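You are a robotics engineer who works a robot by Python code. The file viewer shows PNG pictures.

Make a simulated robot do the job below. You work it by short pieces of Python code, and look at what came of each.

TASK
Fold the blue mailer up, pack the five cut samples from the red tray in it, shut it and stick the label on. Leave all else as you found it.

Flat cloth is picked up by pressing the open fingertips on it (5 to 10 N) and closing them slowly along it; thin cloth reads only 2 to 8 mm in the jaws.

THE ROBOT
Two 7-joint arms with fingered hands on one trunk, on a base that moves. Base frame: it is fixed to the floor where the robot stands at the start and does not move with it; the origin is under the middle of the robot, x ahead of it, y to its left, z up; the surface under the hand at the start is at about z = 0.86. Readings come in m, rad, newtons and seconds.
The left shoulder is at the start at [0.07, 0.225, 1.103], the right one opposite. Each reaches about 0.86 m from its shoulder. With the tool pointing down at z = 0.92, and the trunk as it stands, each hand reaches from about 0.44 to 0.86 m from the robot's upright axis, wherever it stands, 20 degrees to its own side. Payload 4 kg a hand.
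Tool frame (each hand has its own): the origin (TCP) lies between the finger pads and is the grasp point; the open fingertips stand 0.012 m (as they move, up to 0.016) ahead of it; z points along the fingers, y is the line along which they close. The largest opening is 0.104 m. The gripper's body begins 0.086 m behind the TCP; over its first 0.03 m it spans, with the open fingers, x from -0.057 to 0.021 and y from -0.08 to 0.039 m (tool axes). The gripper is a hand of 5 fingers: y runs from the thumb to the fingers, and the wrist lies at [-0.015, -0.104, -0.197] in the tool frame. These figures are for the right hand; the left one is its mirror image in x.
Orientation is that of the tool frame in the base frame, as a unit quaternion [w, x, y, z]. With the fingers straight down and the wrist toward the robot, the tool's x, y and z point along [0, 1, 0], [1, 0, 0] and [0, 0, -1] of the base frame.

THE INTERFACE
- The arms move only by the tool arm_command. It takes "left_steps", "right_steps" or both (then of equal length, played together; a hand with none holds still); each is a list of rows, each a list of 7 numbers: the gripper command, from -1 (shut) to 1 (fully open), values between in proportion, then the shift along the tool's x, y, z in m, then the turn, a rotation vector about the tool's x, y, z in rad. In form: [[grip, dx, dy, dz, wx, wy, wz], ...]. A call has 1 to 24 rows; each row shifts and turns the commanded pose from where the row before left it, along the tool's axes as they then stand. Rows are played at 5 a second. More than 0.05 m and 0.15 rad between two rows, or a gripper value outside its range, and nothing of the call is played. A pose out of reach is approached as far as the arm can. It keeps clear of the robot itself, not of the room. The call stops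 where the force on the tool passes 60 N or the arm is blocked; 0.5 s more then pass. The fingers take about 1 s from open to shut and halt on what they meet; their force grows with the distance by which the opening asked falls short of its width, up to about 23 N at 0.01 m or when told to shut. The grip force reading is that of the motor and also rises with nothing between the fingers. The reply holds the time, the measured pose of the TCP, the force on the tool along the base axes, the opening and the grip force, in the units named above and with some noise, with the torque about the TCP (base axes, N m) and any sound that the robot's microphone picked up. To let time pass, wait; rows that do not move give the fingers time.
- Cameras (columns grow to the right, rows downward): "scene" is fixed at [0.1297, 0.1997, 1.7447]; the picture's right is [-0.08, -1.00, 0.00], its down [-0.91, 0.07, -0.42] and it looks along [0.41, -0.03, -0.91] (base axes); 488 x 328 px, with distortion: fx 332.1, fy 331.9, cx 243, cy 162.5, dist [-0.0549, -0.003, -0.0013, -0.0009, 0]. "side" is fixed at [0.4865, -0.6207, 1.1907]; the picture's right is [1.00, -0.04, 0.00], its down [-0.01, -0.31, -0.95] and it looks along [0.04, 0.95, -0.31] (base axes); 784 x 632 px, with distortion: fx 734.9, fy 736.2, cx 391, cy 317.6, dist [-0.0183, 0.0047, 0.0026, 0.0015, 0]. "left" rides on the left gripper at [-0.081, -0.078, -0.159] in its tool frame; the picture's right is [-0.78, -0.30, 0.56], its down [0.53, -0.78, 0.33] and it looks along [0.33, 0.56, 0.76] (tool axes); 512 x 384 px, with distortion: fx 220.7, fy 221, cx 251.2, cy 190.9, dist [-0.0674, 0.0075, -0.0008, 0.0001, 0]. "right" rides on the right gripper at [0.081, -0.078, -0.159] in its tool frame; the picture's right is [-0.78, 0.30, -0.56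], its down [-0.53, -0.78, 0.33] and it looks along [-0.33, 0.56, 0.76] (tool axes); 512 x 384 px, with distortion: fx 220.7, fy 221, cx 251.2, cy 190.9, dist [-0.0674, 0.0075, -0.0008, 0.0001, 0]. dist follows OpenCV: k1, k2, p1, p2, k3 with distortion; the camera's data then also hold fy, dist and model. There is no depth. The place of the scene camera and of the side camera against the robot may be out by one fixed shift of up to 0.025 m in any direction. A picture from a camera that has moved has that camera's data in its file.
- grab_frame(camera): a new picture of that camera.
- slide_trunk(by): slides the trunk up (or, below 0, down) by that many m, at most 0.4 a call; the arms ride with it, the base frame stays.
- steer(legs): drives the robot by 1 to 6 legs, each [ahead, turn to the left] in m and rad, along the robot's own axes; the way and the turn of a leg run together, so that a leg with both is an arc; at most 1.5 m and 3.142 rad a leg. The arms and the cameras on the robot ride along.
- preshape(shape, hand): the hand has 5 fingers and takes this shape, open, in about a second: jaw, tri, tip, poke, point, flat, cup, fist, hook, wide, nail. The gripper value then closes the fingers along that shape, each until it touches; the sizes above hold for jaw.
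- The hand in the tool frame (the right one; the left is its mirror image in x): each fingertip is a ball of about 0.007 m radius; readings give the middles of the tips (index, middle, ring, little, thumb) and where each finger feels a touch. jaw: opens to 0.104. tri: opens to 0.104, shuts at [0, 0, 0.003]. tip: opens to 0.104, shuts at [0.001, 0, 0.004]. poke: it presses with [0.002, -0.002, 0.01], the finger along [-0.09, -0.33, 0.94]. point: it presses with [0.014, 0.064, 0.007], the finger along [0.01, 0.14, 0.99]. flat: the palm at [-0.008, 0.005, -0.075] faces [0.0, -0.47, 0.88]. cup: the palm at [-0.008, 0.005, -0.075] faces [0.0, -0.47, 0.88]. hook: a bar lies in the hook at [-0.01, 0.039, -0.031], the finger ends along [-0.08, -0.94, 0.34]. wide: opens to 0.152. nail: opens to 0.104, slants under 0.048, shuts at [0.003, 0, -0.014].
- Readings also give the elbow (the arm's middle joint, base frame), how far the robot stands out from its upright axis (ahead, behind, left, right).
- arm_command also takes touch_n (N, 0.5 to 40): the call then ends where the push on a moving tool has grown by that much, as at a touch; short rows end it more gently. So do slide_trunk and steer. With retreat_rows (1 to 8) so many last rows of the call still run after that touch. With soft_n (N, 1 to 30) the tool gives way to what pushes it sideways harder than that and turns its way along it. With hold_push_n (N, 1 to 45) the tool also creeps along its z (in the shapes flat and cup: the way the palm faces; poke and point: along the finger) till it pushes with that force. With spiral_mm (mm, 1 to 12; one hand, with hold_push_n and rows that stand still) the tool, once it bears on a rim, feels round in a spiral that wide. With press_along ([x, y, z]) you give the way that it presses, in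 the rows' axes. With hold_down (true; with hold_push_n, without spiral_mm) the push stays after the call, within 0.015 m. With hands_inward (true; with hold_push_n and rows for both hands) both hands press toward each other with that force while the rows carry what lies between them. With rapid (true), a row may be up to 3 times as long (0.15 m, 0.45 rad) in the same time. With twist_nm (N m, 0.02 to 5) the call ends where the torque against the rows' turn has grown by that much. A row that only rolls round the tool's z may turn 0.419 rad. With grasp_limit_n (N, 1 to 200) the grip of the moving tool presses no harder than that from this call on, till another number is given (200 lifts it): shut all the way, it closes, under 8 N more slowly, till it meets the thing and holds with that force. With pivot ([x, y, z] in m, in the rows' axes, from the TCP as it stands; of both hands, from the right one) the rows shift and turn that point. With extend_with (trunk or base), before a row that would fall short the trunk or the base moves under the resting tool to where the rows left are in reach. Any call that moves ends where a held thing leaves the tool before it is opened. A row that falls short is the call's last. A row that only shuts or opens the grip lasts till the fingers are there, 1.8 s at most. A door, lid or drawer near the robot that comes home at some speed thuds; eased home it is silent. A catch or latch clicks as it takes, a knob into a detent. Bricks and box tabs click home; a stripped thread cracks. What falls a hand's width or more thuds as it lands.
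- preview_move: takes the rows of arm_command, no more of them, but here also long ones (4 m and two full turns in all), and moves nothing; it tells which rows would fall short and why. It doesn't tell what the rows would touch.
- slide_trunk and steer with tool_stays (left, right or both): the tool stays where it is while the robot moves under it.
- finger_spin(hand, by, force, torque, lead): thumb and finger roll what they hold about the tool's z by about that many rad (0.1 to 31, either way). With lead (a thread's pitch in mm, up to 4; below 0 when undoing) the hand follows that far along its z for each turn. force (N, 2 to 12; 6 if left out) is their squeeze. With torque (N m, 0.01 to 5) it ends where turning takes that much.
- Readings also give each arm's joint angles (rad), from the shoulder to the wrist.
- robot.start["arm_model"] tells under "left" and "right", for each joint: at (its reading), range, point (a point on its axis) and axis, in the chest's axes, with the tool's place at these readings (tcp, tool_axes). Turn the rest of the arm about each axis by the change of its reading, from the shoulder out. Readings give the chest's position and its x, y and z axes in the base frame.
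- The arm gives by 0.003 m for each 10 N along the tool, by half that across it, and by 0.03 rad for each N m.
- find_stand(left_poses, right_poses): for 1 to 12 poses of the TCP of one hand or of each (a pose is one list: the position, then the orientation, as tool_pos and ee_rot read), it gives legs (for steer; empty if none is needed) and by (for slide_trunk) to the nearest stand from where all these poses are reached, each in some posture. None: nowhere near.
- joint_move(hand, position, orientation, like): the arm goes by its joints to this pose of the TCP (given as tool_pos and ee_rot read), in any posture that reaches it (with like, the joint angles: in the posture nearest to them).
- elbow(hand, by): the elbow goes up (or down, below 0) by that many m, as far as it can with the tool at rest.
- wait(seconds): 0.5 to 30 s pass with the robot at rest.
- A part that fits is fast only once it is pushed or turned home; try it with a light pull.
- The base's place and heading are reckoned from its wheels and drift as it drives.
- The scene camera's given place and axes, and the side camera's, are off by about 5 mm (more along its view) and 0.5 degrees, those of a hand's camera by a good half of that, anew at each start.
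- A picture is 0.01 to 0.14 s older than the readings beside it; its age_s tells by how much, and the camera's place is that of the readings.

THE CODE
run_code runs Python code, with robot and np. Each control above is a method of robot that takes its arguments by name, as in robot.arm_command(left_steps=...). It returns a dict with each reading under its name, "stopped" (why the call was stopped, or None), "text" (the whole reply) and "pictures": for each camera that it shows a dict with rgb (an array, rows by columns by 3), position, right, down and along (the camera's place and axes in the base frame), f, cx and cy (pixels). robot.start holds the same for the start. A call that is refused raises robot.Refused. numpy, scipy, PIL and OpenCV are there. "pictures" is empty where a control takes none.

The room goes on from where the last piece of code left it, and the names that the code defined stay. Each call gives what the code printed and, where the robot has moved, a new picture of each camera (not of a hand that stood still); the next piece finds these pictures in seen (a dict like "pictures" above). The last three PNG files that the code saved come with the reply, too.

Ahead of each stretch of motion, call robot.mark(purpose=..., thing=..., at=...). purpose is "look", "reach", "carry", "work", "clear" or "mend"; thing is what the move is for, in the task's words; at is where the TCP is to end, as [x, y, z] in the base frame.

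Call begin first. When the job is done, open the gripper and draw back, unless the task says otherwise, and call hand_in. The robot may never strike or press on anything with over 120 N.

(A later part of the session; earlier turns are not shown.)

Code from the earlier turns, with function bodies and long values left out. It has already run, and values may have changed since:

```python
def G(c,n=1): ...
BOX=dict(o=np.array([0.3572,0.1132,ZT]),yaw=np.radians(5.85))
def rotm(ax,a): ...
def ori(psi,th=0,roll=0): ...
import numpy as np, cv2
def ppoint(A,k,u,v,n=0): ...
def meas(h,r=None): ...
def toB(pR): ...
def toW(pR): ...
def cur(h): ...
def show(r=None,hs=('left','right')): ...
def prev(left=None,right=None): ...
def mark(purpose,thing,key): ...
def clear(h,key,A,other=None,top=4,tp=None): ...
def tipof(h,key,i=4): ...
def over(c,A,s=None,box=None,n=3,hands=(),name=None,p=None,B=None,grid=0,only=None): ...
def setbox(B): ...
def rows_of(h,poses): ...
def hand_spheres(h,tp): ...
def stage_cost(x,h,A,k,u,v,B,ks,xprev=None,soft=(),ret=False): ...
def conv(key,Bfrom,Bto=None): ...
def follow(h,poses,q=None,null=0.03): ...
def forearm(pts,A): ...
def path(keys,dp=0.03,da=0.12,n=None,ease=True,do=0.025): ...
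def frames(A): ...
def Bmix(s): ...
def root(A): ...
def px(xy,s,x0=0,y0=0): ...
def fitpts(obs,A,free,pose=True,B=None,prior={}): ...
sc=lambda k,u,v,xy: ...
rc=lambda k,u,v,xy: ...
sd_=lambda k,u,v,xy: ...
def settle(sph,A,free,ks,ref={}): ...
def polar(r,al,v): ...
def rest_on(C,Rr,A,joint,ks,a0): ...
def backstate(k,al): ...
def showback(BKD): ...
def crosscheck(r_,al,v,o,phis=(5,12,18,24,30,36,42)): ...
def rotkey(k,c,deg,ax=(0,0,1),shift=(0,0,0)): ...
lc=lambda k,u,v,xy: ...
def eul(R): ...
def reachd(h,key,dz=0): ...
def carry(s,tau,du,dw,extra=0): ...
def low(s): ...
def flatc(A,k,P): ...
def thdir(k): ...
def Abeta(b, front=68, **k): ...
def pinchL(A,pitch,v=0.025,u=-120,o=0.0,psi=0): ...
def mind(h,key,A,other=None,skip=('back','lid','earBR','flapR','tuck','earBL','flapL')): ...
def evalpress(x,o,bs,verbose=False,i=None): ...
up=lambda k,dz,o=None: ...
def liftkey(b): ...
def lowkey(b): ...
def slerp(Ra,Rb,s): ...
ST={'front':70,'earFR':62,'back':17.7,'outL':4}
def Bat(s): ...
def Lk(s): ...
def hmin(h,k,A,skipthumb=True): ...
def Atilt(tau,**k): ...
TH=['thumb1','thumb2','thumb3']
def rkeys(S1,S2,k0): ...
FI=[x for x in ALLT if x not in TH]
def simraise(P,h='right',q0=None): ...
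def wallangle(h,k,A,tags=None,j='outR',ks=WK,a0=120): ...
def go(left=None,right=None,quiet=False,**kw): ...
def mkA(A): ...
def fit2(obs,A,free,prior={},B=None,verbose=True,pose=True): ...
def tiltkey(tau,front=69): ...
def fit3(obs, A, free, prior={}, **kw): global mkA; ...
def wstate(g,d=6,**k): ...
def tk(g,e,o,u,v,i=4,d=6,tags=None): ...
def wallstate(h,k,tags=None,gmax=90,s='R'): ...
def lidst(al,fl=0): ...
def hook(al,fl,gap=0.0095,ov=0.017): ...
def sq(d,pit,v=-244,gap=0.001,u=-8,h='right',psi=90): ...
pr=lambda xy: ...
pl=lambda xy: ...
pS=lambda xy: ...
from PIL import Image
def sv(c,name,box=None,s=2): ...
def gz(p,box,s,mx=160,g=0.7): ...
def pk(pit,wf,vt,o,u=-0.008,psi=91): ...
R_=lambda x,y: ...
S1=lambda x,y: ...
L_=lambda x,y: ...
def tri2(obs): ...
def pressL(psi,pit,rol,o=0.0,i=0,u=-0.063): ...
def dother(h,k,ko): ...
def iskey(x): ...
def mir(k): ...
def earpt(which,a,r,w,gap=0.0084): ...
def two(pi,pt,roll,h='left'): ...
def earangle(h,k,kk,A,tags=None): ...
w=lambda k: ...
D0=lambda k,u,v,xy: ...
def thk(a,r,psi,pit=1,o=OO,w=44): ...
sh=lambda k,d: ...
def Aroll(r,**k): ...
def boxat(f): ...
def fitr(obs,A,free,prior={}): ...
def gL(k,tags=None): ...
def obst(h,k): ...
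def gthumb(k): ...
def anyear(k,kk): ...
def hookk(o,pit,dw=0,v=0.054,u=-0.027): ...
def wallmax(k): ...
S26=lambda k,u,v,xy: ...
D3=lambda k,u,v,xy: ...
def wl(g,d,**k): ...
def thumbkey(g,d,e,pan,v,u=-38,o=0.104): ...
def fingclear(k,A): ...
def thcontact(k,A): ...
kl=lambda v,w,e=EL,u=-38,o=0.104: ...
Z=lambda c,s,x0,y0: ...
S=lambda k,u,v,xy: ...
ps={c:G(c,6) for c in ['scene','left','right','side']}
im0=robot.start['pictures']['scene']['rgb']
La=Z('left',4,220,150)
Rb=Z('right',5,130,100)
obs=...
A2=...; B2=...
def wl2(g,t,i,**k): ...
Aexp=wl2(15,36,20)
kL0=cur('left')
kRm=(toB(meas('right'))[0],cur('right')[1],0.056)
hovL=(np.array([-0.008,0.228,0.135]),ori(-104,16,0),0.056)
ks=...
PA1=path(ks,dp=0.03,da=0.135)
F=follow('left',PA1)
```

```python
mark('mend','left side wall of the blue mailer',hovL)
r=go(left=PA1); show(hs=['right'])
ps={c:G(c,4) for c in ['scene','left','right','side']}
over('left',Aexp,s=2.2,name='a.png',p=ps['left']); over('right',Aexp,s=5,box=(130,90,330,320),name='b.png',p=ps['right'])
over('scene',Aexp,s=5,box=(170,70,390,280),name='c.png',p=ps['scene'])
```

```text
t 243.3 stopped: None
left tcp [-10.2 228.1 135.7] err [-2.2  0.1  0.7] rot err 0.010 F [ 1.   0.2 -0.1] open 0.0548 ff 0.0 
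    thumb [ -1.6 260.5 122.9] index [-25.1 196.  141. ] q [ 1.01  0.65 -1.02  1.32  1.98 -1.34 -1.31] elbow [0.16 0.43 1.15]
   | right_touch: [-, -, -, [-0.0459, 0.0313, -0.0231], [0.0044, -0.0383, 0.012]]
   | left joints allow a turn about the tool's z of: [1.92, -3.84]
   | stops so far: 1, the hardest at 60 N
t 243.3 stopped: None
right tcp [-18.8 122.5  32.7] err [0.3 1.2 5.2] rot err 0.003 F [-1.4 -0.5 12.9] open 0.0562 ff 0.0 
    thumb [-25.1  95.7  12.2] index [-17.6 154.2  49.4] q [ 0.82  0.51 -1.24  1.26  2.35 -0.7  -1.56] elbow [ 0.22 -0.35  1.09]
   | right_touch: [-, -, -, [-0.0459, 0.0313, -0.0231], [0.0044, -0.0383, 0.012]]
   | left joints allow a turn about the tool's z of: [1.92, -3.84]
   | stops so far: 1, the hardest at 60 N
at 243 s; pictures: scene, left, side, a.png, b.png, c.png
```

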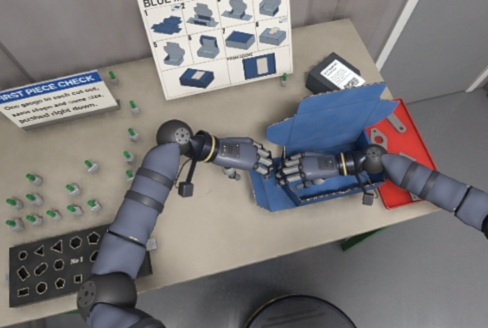

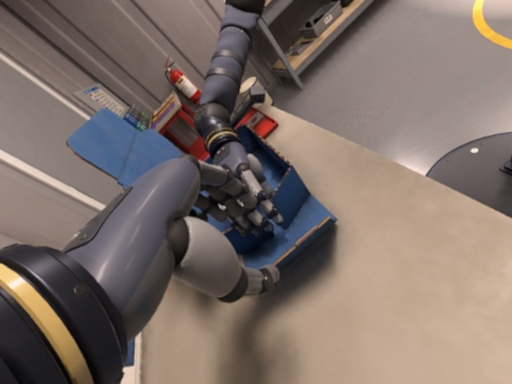

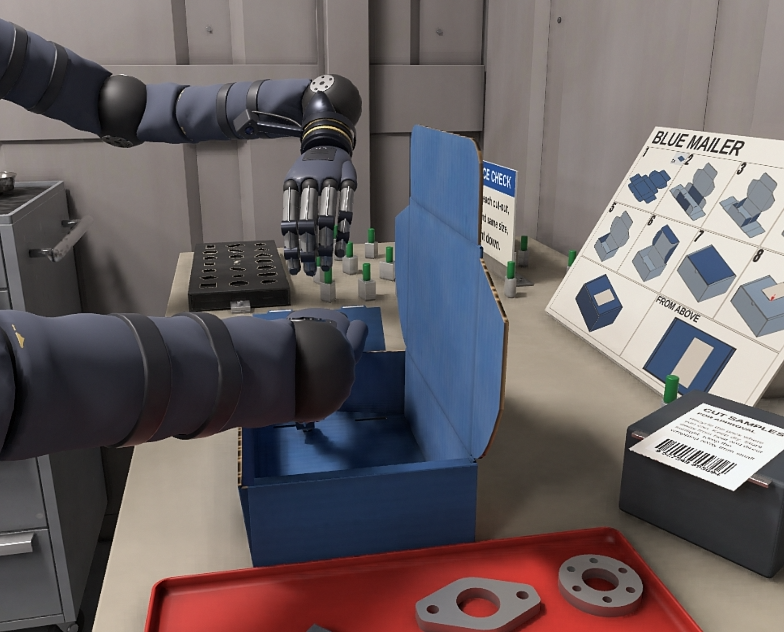

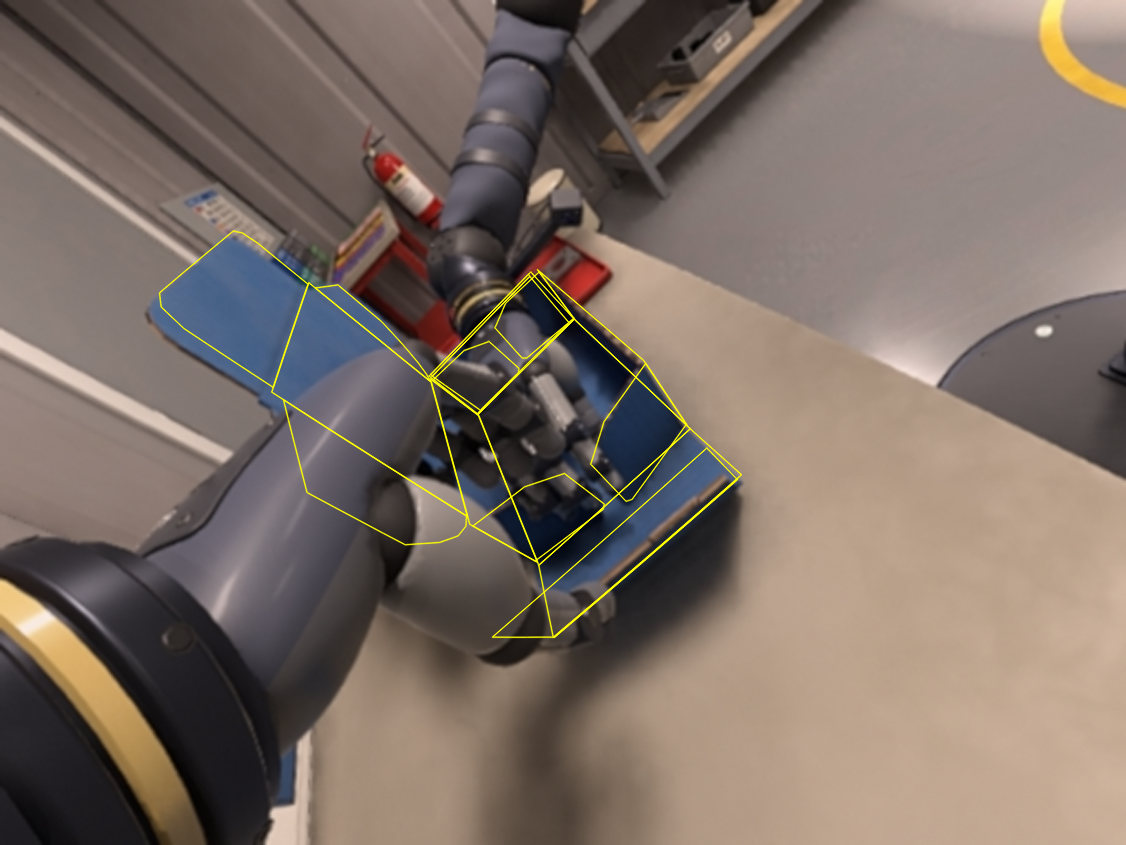

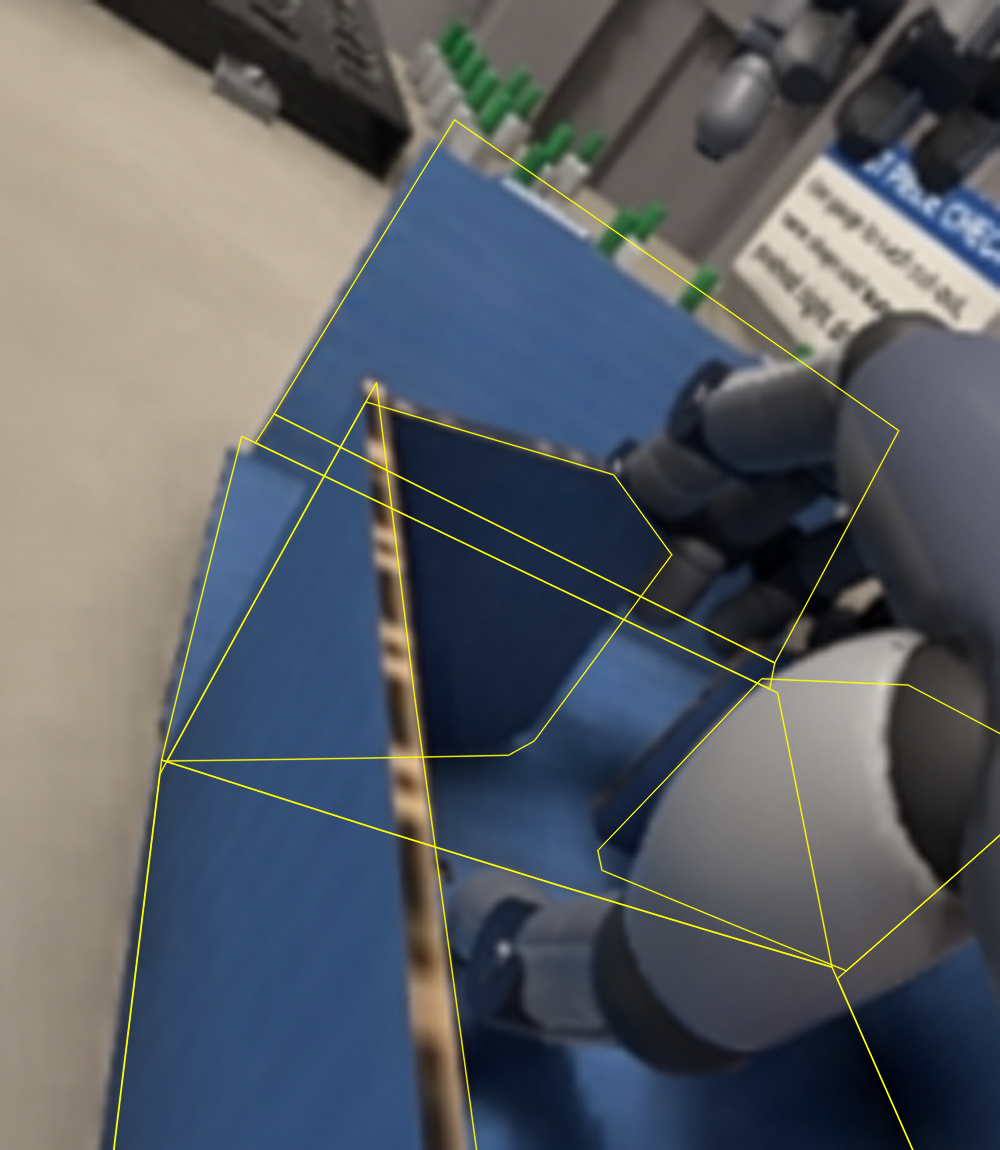

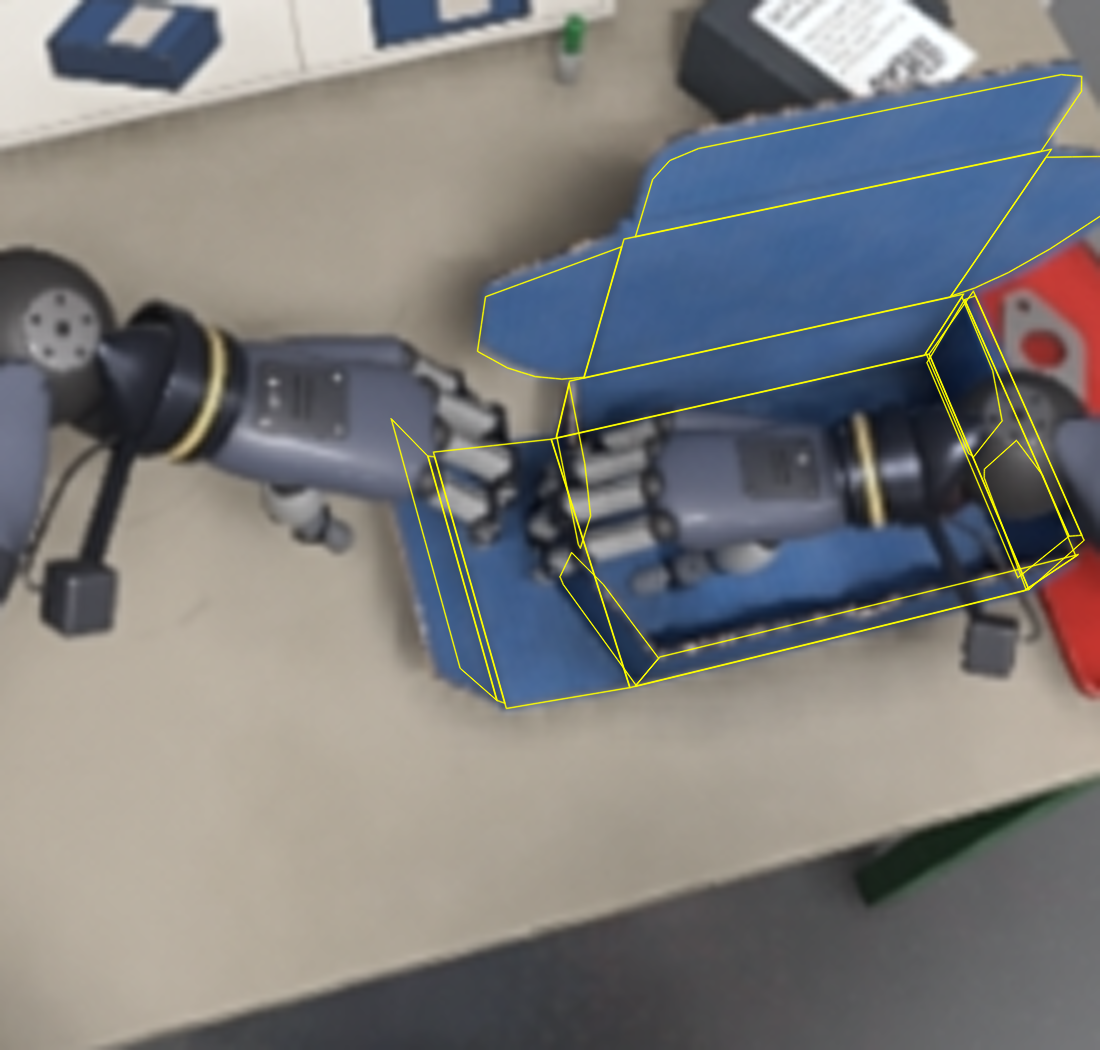

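```python
Rb=Z('right',5,130,90)
obs=[lc('inL',-70,268.5,(728,481)),lc('outL',-77,192,(741,477)),Rb('inL',-70,268.5,(433,145)),Rb('outL',-77,192,(229,450)),Rb('front',-150,115,(372,383)),Rb('earFL',-145,162,(610,463)),S('inL',-70,268.5,(437,672)),S('outL',-77,192,(505,710)),S('base',-77,118,(634,686)),
 D0('inL',70,268.5,(381,308)),D0('front',-150,-115,(238,486)),D0('outR',77,-192,(477,463)),D0('base',78,-119,(475,541))]
A2,B2=fitr(obs,Aexp,['outL','topL','inL','earFL'],prior={'topL':(33,6),'inL':(17,6)})
setbox(B2); ab=A2['outL']+A2['topL']+A2['inL']; print('abs',ab,'top',np.round(ppoint(A2,'inL',0,268.5)*1e3)); show()
def pinchk(A,s=52,o=0.0,u=-8,dpsi=-16,dp=0):
    ab=A['outL']+A['topL']+A['inL']; R=rotm([1,0,0],np.radians(ab-90-dp))@ori(-90+dpsi,0,0)
    return (ppoint(A,'inL',u,199+s)-R@np.array([0,0,0.003]),R,o)
kRm=(toB(meas('right'))[0],cur('right')[1],0.056)
for o in (0.04,0.03,0.0):
    k=pinchk(A2,o=o); print(o,np.round(k[0]*1e3),eul(k[1]),clear('left',k,A2,kRm,top=7),np.round(follow('left',[k]*3)[-1][0],2))
```

```text
{'outL': 11.8, 'topL': 32.5, 'inL': 17.0, 'earFL': 66.2} o [ 0.4599 -0.0577  0.8603] yaw 8.57 res [ 0.2 -2.4  1.   1.5 -0.7  0.1  1.9  0.1  2.   0.2 -0.4  0.3 -0.8  0.8 -0.6 -0.4 -1.1 -0.1 -2.8 -0.6  2.1 -0.1 -0.2  1.9 -1.1 13.8 -0.1 -0. ]
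abs 61.24623359109875 top [  0. 229.  82.]
t 243.3 stopped: None
left tcp [-11.9 228.1 135.7] err [-2.2  0.1  0.7] rot err 0.010 F [ 1.   0.2 -0.1] open 0.0548 ff 0.0 
    thumb [ -3.4 260.7 122.9] index [-26.5 196.  141. ] q [ 1.01  0.65 -1.02  1.32  1.98 -1.34 -1.31] elbow [0.16 0.43 1.15]
right tcp [-19.8 122.5  32.7] err [0.3 1.2 5.2] rot err 0.003 F [-1.4 -0.5 12.9] open 0.0562 ff 0.0 
    thumb [-25.9  95.7  12.2] index [-18.7 154.3  49.4] q [ 0.82  0.51 -1.24  1.26  2.35 -0.7  -1.56] elbow [ 0.22 -0.35  1.09]
   | right_touch: [-, -, -, [-0.0459, 0.0313, -0.0231], [0.0044, -0.0383, 0.012]]
   | left joints allow a turn about the tool's z of: [1.92, -3.84]
   | stops so far: 1, the hardest at 60 N
0.04 [ -8. 222.  70.] [-104.1   27.8    7.6] inL/index3 16 inL/index2 23 other:middle2/middle3 27 table/thumb3 44 earFL/middle3 46 topL/index3 48 flapL/little2 49 [ 0.8   0.58 -0.88  1.15  2.07 -1.31 -1.69]
0.03 [ -8. 222.  70.] [-104.1   27.8    7.6] inL/index3 11 inL/index2 19 other:middle2/middle2 31 topL/index3 46 table/thumb3 47 flapL/little1 49 earFL/index3 50 [ 0.8   0.58 -0.88  1.15  2.07 -1.31 -1.69]
0.0 [ -8. 222.  70.] [-104.1   27.8    7.6] inL/index3 -3 inL/index2 2 other:middle2/middle2 40 topL/middle3 41 outL/middle3 47 flapL/little1 53 table/thumb3 53 [ 0.8   0.58 -0.88  1.15  2.07 -1.31 -1.69]
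at 243 s; pictures: none, as the robot has not moved
```

```python
SP=40; Ap=dict(A2)
kp=pinchk(Ap,s=SP,o=0.03); ax=kp[1][:,2]
kpre=(kp[0]-ax*0.052,kp[1],0.045); kL0=cur('left')
PA2=path([kL0,kpre,(kp[0]-ax*0.015,kp[1],0.034),kp],dp=0.02)+[(kp[0],kp[1],0.0)]*3
for k in PA2[:-2]: print(np.round(k[0]*1e3),eul(k[1]),round(k[2],3),clear('left',k,Ap,kRm,top=3))
mark('reach','left side wall of the blue mailer',kp)
r=go(left=PA2); print(r['left_fingertips'],r['left_ft_torque'])
ps={c:G(c,3) for c in ['scene','left','right','side']}
over('left',Ap,s=2.2,name='a.png',p=ps['left'])
```

```text
[ -9. 232. 131.] [-103.9   18.8    1.8] 0.054 inL/thumb3 41 flapL/little1 44 flapL/little3 46
[ -8. 239. 120.] [-104.1   24.5    5.5] 0.05 inL/thumb3 35 flapL/little2 52 flapL/little3 53
[ -8. 241. 101.] [-104.1   27.8    7.6] 0.044 inL/index3 23 inL/index2 38 other:middle2/middle3 53
[ -8. 231.  84.] [-104.1   27.8    7.6] 0.038 inL/index3 14 inL/index2 24 other:middle2/middle3 41
[ -8. 221.  68.] [-104.1   27.8    7.6] 0.033 inL/index3 12 inL/index2 20 other:middle2/middle2 29
[ -8. 216.  59.] [-104.1   27.8    7.6] 0.03 inL/index3 11 inL/index2 19 other:middle2/middle2 22
[ -8. 216.  59.] [-104.1   27.8    7.6] 0.0 inL/index3 -3 inL/index2 2 topL/middle3 30
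t 247.4 stopped: None
left tcp [ -6.6 216.4  59.8] err [1.4 0.3 0.7] rot err 0.010 F [ 1.5 -0.5  0. ] open 0.0 ff 22.9 
    thumb [ -7.4 222.1  54.2] index [-17.1 210.5  58.9] q [ 0.82  0.57 -0.94  1.13  2.1  -1.29 -1.72] elbow [0.14 0.41 1.1 ]
   | left_mean force: [1.82, -0.15, -0.02]
   | left_touch: [[-0.0099, 0.0038, 0.0053], [0.01, -0.0019, 0.0029], -, -, [-0.0017, -0.0019, 0.0018]]
   | right_mean force: [-0.65, -0.85, 12.27]
   | right_touch: [-, -, -, [-0.0453, 0.0324, -0.0239], [0.0052, -0.0371, 0.0109]]
   | left joints allow a turn about the tool's z of: [1.571, -1.047]
   | stops so far: 1, the hardest at 60 N
[[-0.0087, 0.0076, 0.0036], [0.0109, 0.002, 0.0024], [0.027, 0.0001, -0.0005], [0.0421, 0.0017, -0.0122], [-0.0029, -0.0071, 0.0022]] [-0.08, 0.05, 0.14]
at 247 s; pictures: scene, left, side, a.png
```

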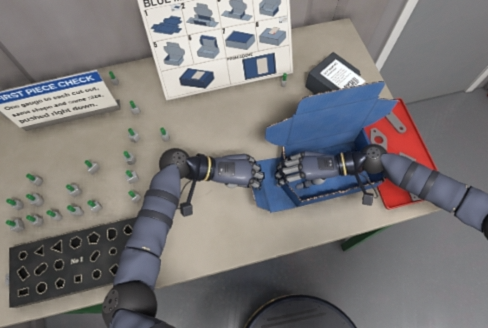

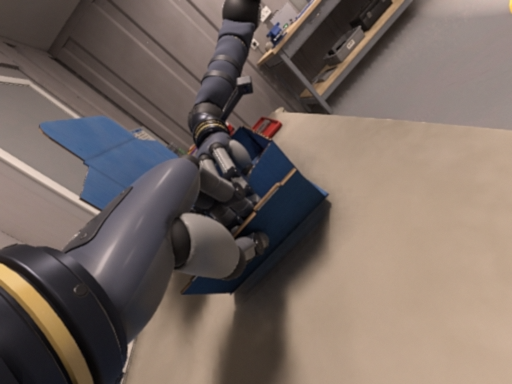

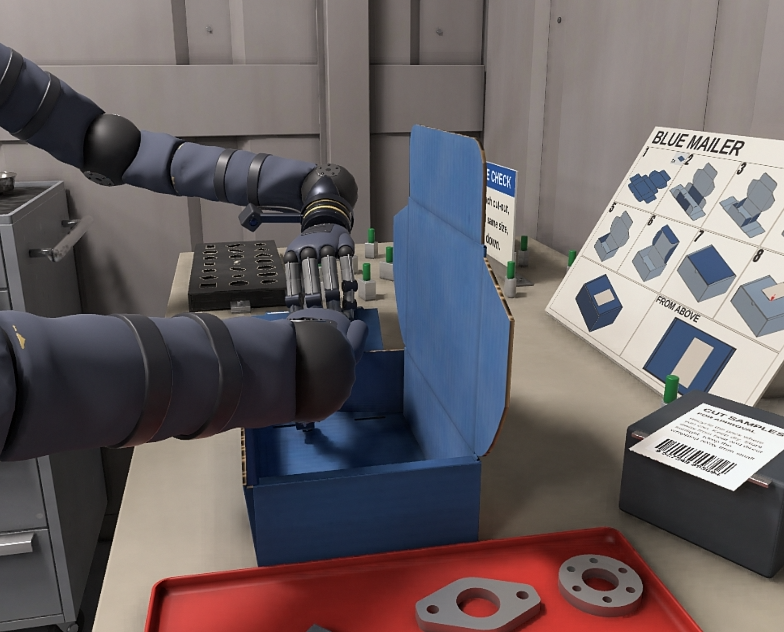

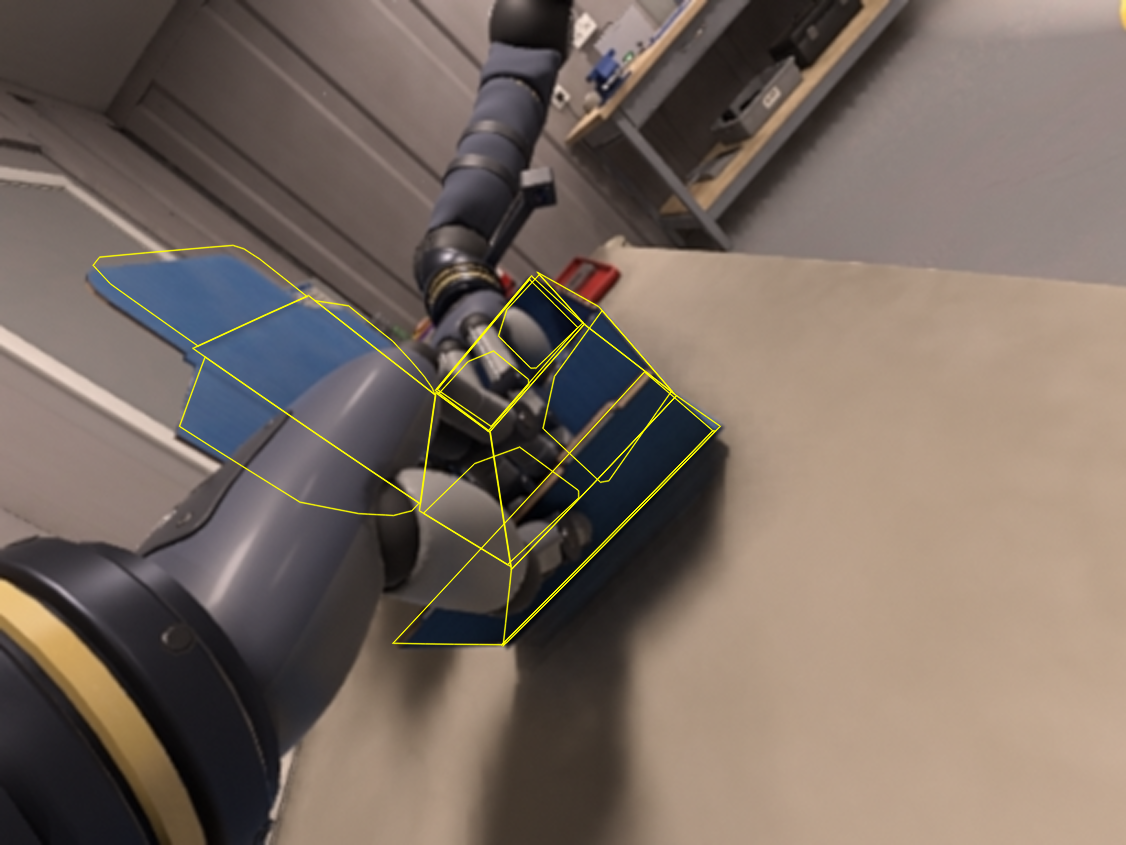

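```python
import inspect
ps={c:G(c,4) for c in ['scene','side','left','right']}
over('scene',Ap,s=4,box=(130,60,400,260),name='a.png')
over('side',Ap,s=1.6,name='b.png')
over('left',Ap,s=2.2,name='c.png')
show()
```

```text
t 247.4 stopped: None
left tcp [ -6.6 216.4  59.8] err [1.4 0.3 0.7] rot err 0.010 F [ 1.5 -0.5  0. ] open 0.0 ff 22.9 
    thumb [ -7.4 222.1  54.2] index [-17.1 210.5  58.9] q [ 0.82  0.57 -0.94  1.13  2.1  -1.29 -1.72] elbow [0.14 0.41 1.1 ]
right tcp [-19.4 122.7  32.4] err [0.7 1.3 4.9] rot err 0.003 F [-0.4 -0.5 12.1] open 0.0562 ff 0.1 
    thumb [-26.   97.   11.6] index [-18.3 154.4  49.1] q [ 0.82  0.51 -1.24  1.26  2.35 -0.7  -1.56] elbow [ 0.22 -0.34  1.08]
   | left_mean force: [1.82, -0.15, -0.02]
   | left_touch: [[-0.0099, 0.0038, 0.0053], [0.01, -0.0019, 0.0029], -, -, [-0.0017, -0.0019, 0.0018]]
   | right_mean force: [-0.65, -0.85, 12.27]
   | right_touch: [-, -, -, [-0.0453, 0.0324, -0.0239], [0.0052, -0.0371, 0.0109]]
   | left joints allow a turn about the tool's z of: [1.571, -1.047]
   | stops so far: 1, the hardest at 60 N
at 247 s; pictures: a.png, b.png, c.png
```

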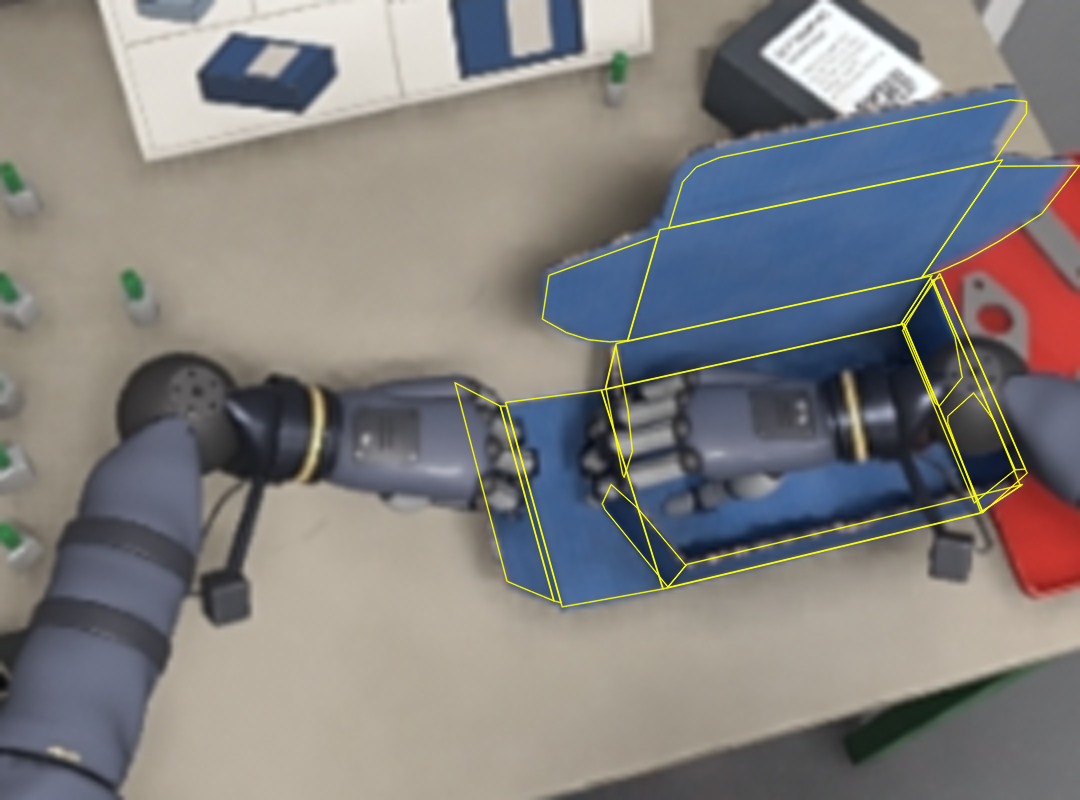

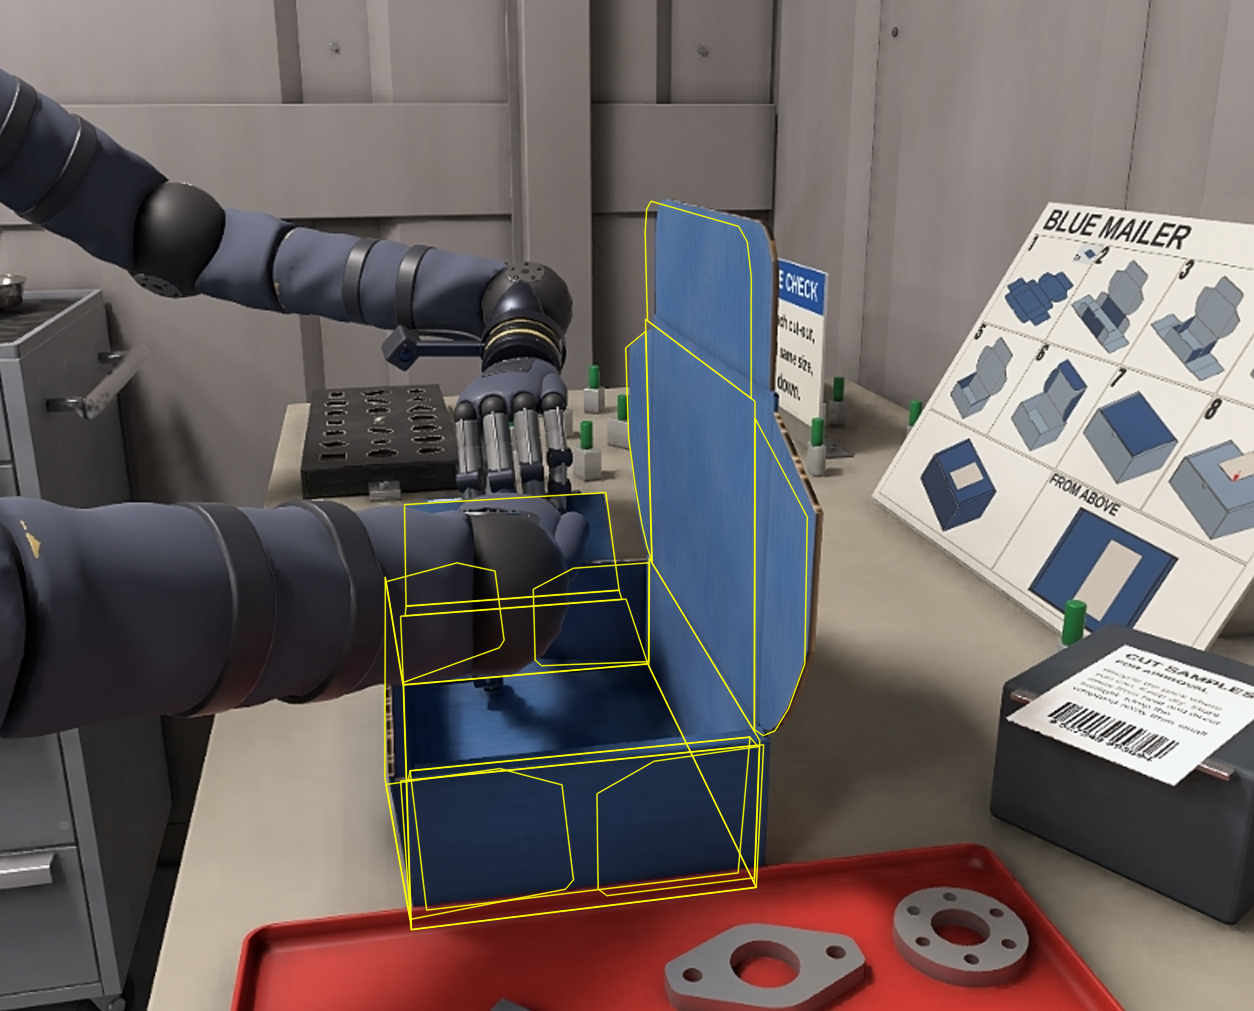

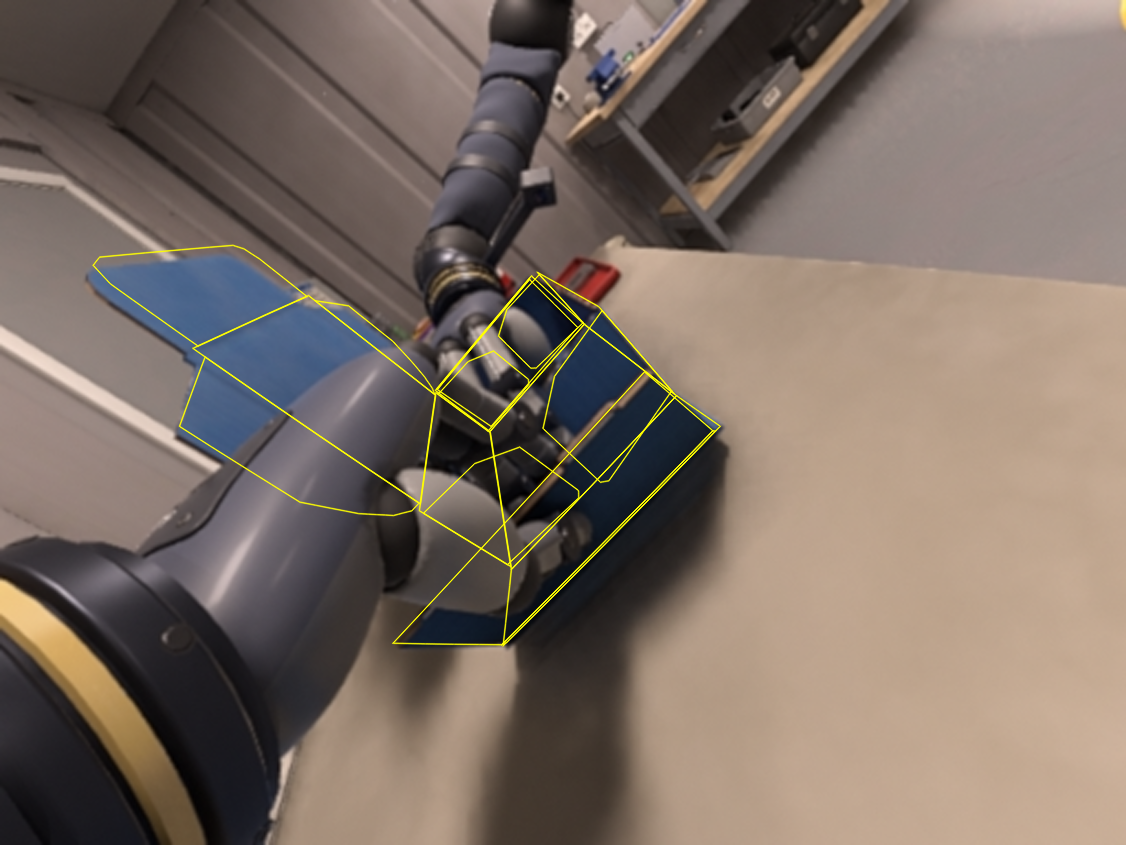

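```python
sv('side','a.png',(200,100,560,620),2.4)
sv('scene','b.png',(170,70,410,250),5)
sv('right','c.png',None,2.2)
```

```text
at 247 s; pictures: a.png, b.png, c.png
```

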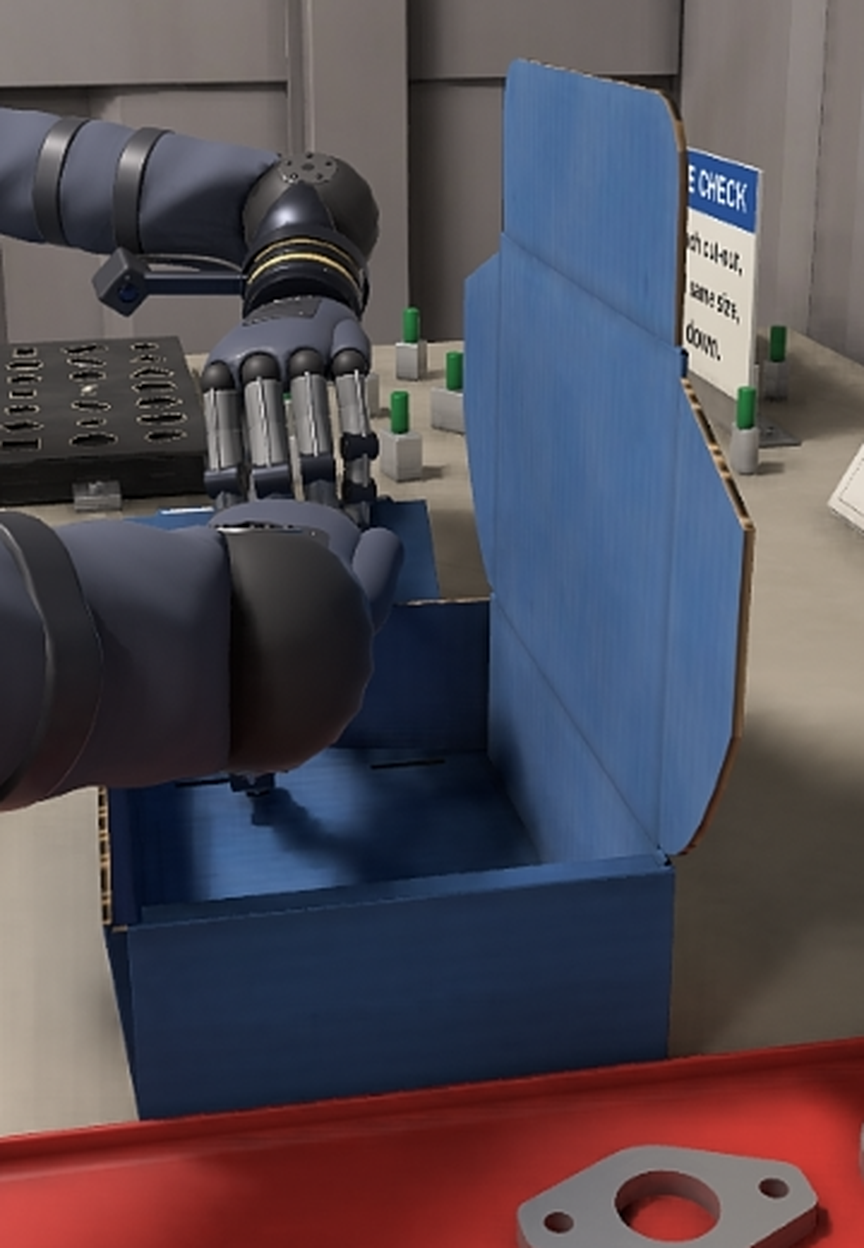

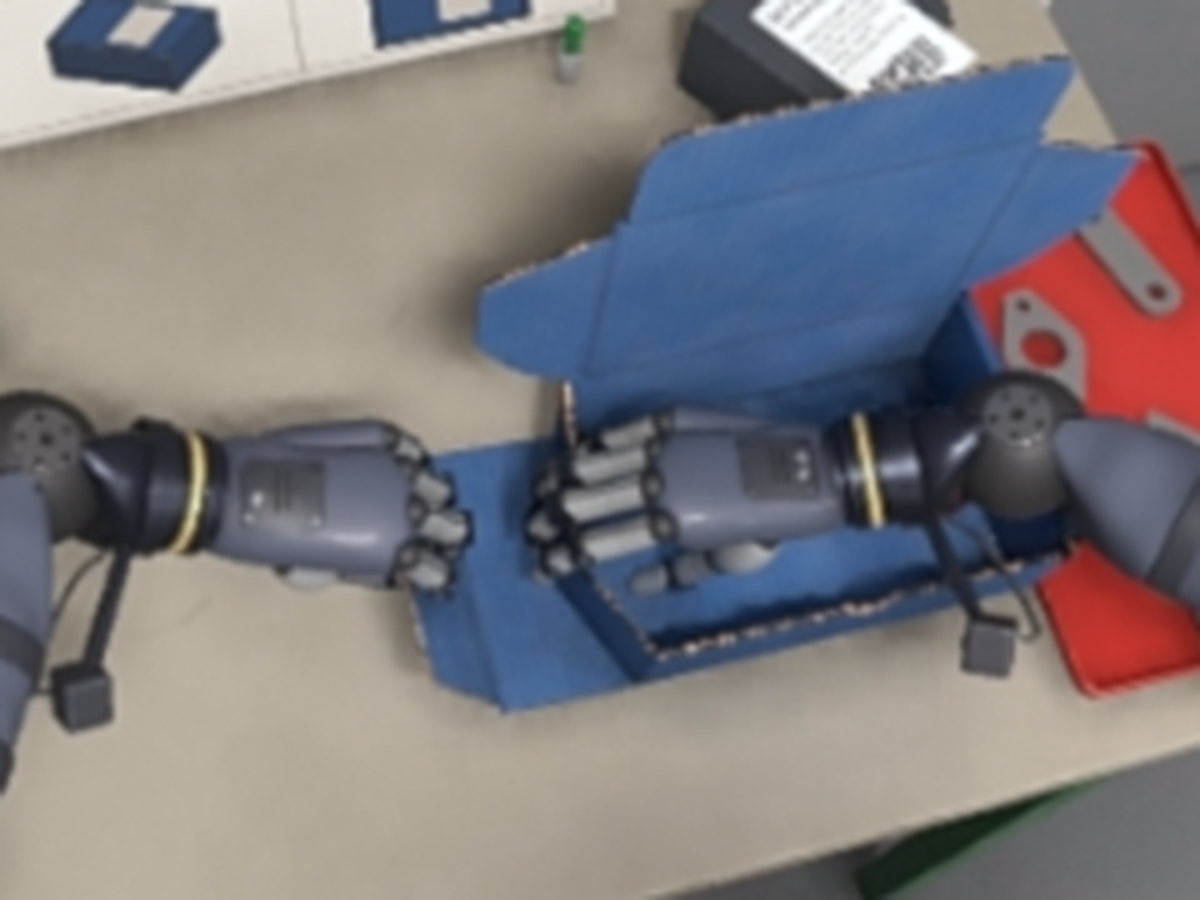

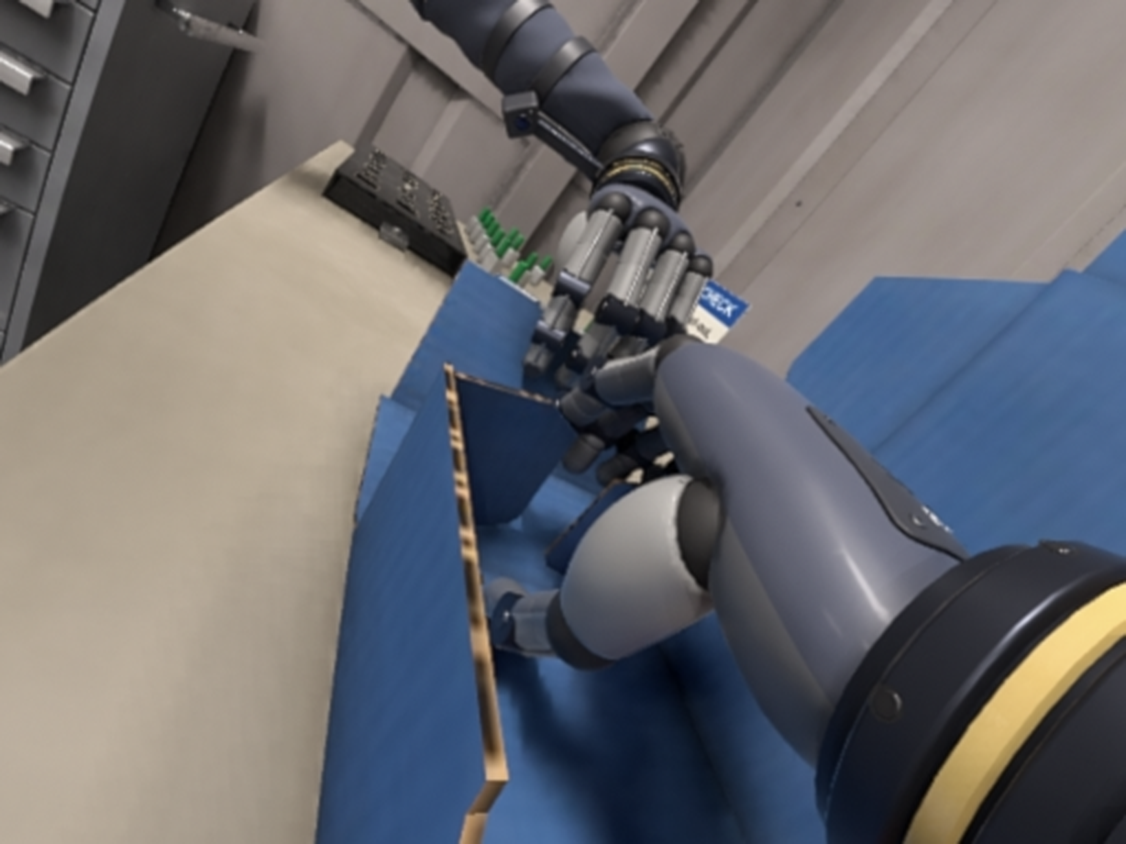

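```python
zs=Z('side',2.4,200,100); S=Z('scene',5,170,70)
obs=[zs('outR',77,-192,(673,868)),zs('outR',-77,-192,(129,929)),zs('front',-150,-115,(108,925)),zs('back',150,115,(493,598)),zs('flapR',271,-171,(748,527)),zs('flapL',271,171,(467,278)),
 S('outL',-77,192,(503,712)),S('base',-77,118,(640,682)),S('front',-150,115,(657,655)),S('back',150,115,(567,385)),S('inL',-70,268.5,(436,680)),S('flapR',271,-171,(1138,152)),S('flapL',271,171,(481,288)),
 rc('front',-150,115,(449,367)),rc('inL',-70,268.5,(467,262)),rc('outL',-77,192,(381,397))]
A2,B2=fit2(obs,Ap,['front','back','lid','outL','topL','inL','outR'],prior={'topL':(30,6),'outR':(88,2)})
print(BOX)
def ab_(A): return A['outL']+A['topL']+A['inL']
print(ab_(A2))
```

```text
{'front': 85.2, 'back': 89.3, 'lid': 1.7, 'outL': 9.6, 'topL': 30.2, 'inL': 23.2, 'outR': 88.5} o [ 0.4604 -0.0564  0.8603] yaw 9.43 res [-1.1  1.   0.4 -0.1 -0.3  0.3 -0.4 -1.3  1.   1.3 -3.4  0.9 -0.2  0.3 -2.3  1.1  0.3  0.2 -0.3 -1.   0.   0.4  0.3 -0.8 -0.1  1.   1.2 -1.   0.2  0.2  1.   0.3  0.
  0.2]
{'o': array([ 0.4599, -0.0577,  0.8603]), 'yaw': np.float64(0.1496555479837051)}
63.04339495446439
at 247 s; pictures: none, as the robot has not moved
```

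```python
setbox(B2); Ap=A2
kL0=cur('left'); kR0=cur('right'); print(kL0[0]*1e3,eul(kL0[1]),kR0[0]*1e3,eul(kR0[1]),kR0[2])
mR=(*toB(meas('right')),kR0[2])
for nm,k in [('now',mR),('up',sh(kR0,(-4,0,8))),('rel-15',sh(kR0,(-6,-15,8))),('rel-28',sh(kR0,(-6,-28,8))),('rel-33',sh(kR0,(-6,-33,8))),('rel-30 press',sh(kR0,(-6,-30,5)))]:
    print(nm,[np.round(tipof('right',k,i)*1e3) for i in range(5)])
    print('   ',clear('right',k,{**Ap,'earFL':90,'earBL':90},other=kL0,top=8))
    print('   ',earangle('right',k,'earFL',Ap,FI),earangle('right',k,'earBL',Ap,FI))
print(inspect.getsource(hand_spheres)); print(FI,TH)
```

```text
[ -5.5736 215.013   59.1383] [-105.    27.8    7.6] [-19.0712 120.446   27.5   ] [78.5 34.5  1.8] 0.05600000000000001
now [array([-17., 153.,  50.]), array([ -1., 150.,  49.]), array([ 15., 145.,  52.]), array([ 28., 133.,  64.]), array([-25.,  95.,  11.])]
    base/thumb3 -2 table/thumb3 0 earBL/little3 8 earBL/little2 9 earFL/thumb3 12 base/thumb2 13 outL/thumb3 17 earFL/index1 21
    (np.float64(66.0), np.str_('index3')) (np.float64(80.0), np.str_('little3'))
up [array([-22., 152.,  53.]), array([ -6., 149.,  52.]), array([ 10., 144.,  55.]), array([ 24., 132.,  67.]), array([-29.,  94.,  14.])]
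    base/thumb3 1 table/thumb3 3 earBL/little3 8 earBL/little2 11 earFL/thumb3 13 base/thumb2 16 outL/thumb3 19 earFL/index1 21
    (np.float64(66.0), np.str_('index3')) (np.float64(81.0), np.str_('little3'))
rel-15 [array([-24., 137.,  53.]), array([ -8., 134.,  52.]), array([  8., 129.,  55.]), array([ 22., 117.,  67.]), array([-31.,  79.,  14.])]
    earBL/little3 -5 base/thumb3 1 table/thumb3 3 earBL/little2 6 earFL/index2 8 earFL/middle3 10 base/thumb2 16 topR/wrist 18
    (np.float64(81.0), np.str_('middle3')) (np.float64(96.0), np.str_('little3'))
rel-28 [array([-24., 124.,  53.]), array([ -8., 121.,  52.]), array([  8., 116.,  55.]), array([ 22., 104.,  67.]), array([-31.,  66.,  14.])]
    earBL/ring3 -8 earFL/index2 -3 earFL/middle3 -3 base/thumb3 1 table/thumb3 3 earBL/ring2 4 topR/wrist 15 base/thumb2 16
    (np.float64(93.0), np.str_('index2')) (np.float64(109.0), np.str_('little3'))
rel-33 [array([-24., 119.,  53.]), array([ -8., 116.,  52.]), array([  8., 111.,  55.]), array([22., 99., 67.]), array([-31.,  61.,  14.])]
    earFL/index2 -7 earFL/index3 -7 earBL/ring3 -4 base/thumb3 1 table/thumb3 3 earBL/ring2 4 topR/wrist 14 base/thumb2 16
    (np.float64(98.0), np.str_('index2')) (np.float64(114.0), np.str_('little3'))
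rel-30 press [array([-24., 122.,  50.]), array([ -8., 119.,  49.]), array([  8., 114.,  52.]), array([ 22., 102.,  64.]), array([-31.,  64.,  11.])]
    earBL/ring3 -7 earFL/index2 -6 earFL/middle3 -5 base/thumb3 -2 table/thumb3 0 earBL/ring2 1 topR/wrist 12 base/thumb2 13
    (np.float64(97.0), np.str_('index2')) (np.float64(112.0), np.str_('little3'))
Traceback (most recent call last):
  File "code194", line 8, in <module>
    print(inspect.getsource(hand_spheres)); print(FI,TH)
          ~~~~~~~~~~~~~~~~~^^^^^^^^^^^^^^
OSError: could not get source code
at 247 s; pictures: none, as the robot has not moved
```

```python
L=[kL0,kL0]+path([kL0,sh(kL0,(0,75,6))],n=7)
r1=sh(kR0,(-2,0,8)); r2=sh(kR0,(-5,49,8))
Rr_=[sh(kR0,(-1,0,5)),r1]+path([r1,r2],n=7)
L+=[L[-1]]*3; Rr_+=[sh(r2,(0,0,-4)),sh(r2,(0,0,-8)),sh(r2,(0,0,-8))]
prev(left=L,right=Rr_)
mark('work','blue mailer: draw it clear of the tray',L[-1])
r=go(left=L,right=Rr_)
ps={c:G(c,4) for c in ['scene','side','left','right']}
sv('side','a.png',(200,100,560,620),2.4); sv('scene','b.png',(170,70,410,250),5); sv('right','c.png',None,2.2)
```

```text
every row is in reach
left fingertips at the last pose, as now bent (base frame): [[0.397, 0.221, 0.925], [0.417, 0.224, 0.926], [0.433, 0.226, 0.93], [0.447, 0.228, 0.943], [0.405, 0.234, 0.921]]
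right fingertips at the last pose, as now bent (base frame): [[0.404, 0.137, 0.903], [0.421, 0.136, 0.902], [0.437, 0.134, 0.906], [0.454, 0.129, 0.917], [0.406, 0.079, 0.865]]
t 250.3 stopped: None
left tcp [ -5.4 289.4  65.3] err [ 0.2 -0.6  0.2] rot err 0.009 F [ 1.5 -2.8 -0.7] open 0.0 ff 23.0 
    thumb [ -4.7 295.1  60.2] index [-14.3 283.6  64.4] q [ 0.81  0.68 -0.9   1.08  2.16 -1.41 -1.81] elbow [0.12 0.44 1.11]
right tcp [-24.3 167.4  31.6] err [-0.3 -2.   4.1] rot err 0.005 F [-1.8 -2.8 14.3] open 0.0538 ff 0.0 
    thumb [-31.7 142.5  10.7] index [-22.8 199.2  48.2] q [ 0.84  0.44 -1.29  1.27  2.31 -0.6  -1.5 ] elbow [ 0.23 -0.32  1.08]
   | left_touch: [[-0.0078, 0.0027, 0.0048], [0.0088, -0.0017, 0.0032], -, -, [0.0004, -0.0019, 0.0015]]
   | right_touch: [[0.0077, 0.0369, -0.0196], -, -, [-0.0465, 0.0337, -0.0222], [0.0049, -0.0361, 0.0109]]
   | left joints allow a turn about the tool's z of: [1.396, -1.222]
   | right joints allow a turn about the tool's z of: [1.047, -2.094]
   | stops so far: 1, the hardest at 60 N
at 250 s; pictures: scene, right, left, side, a.png, b.png, c.png
```

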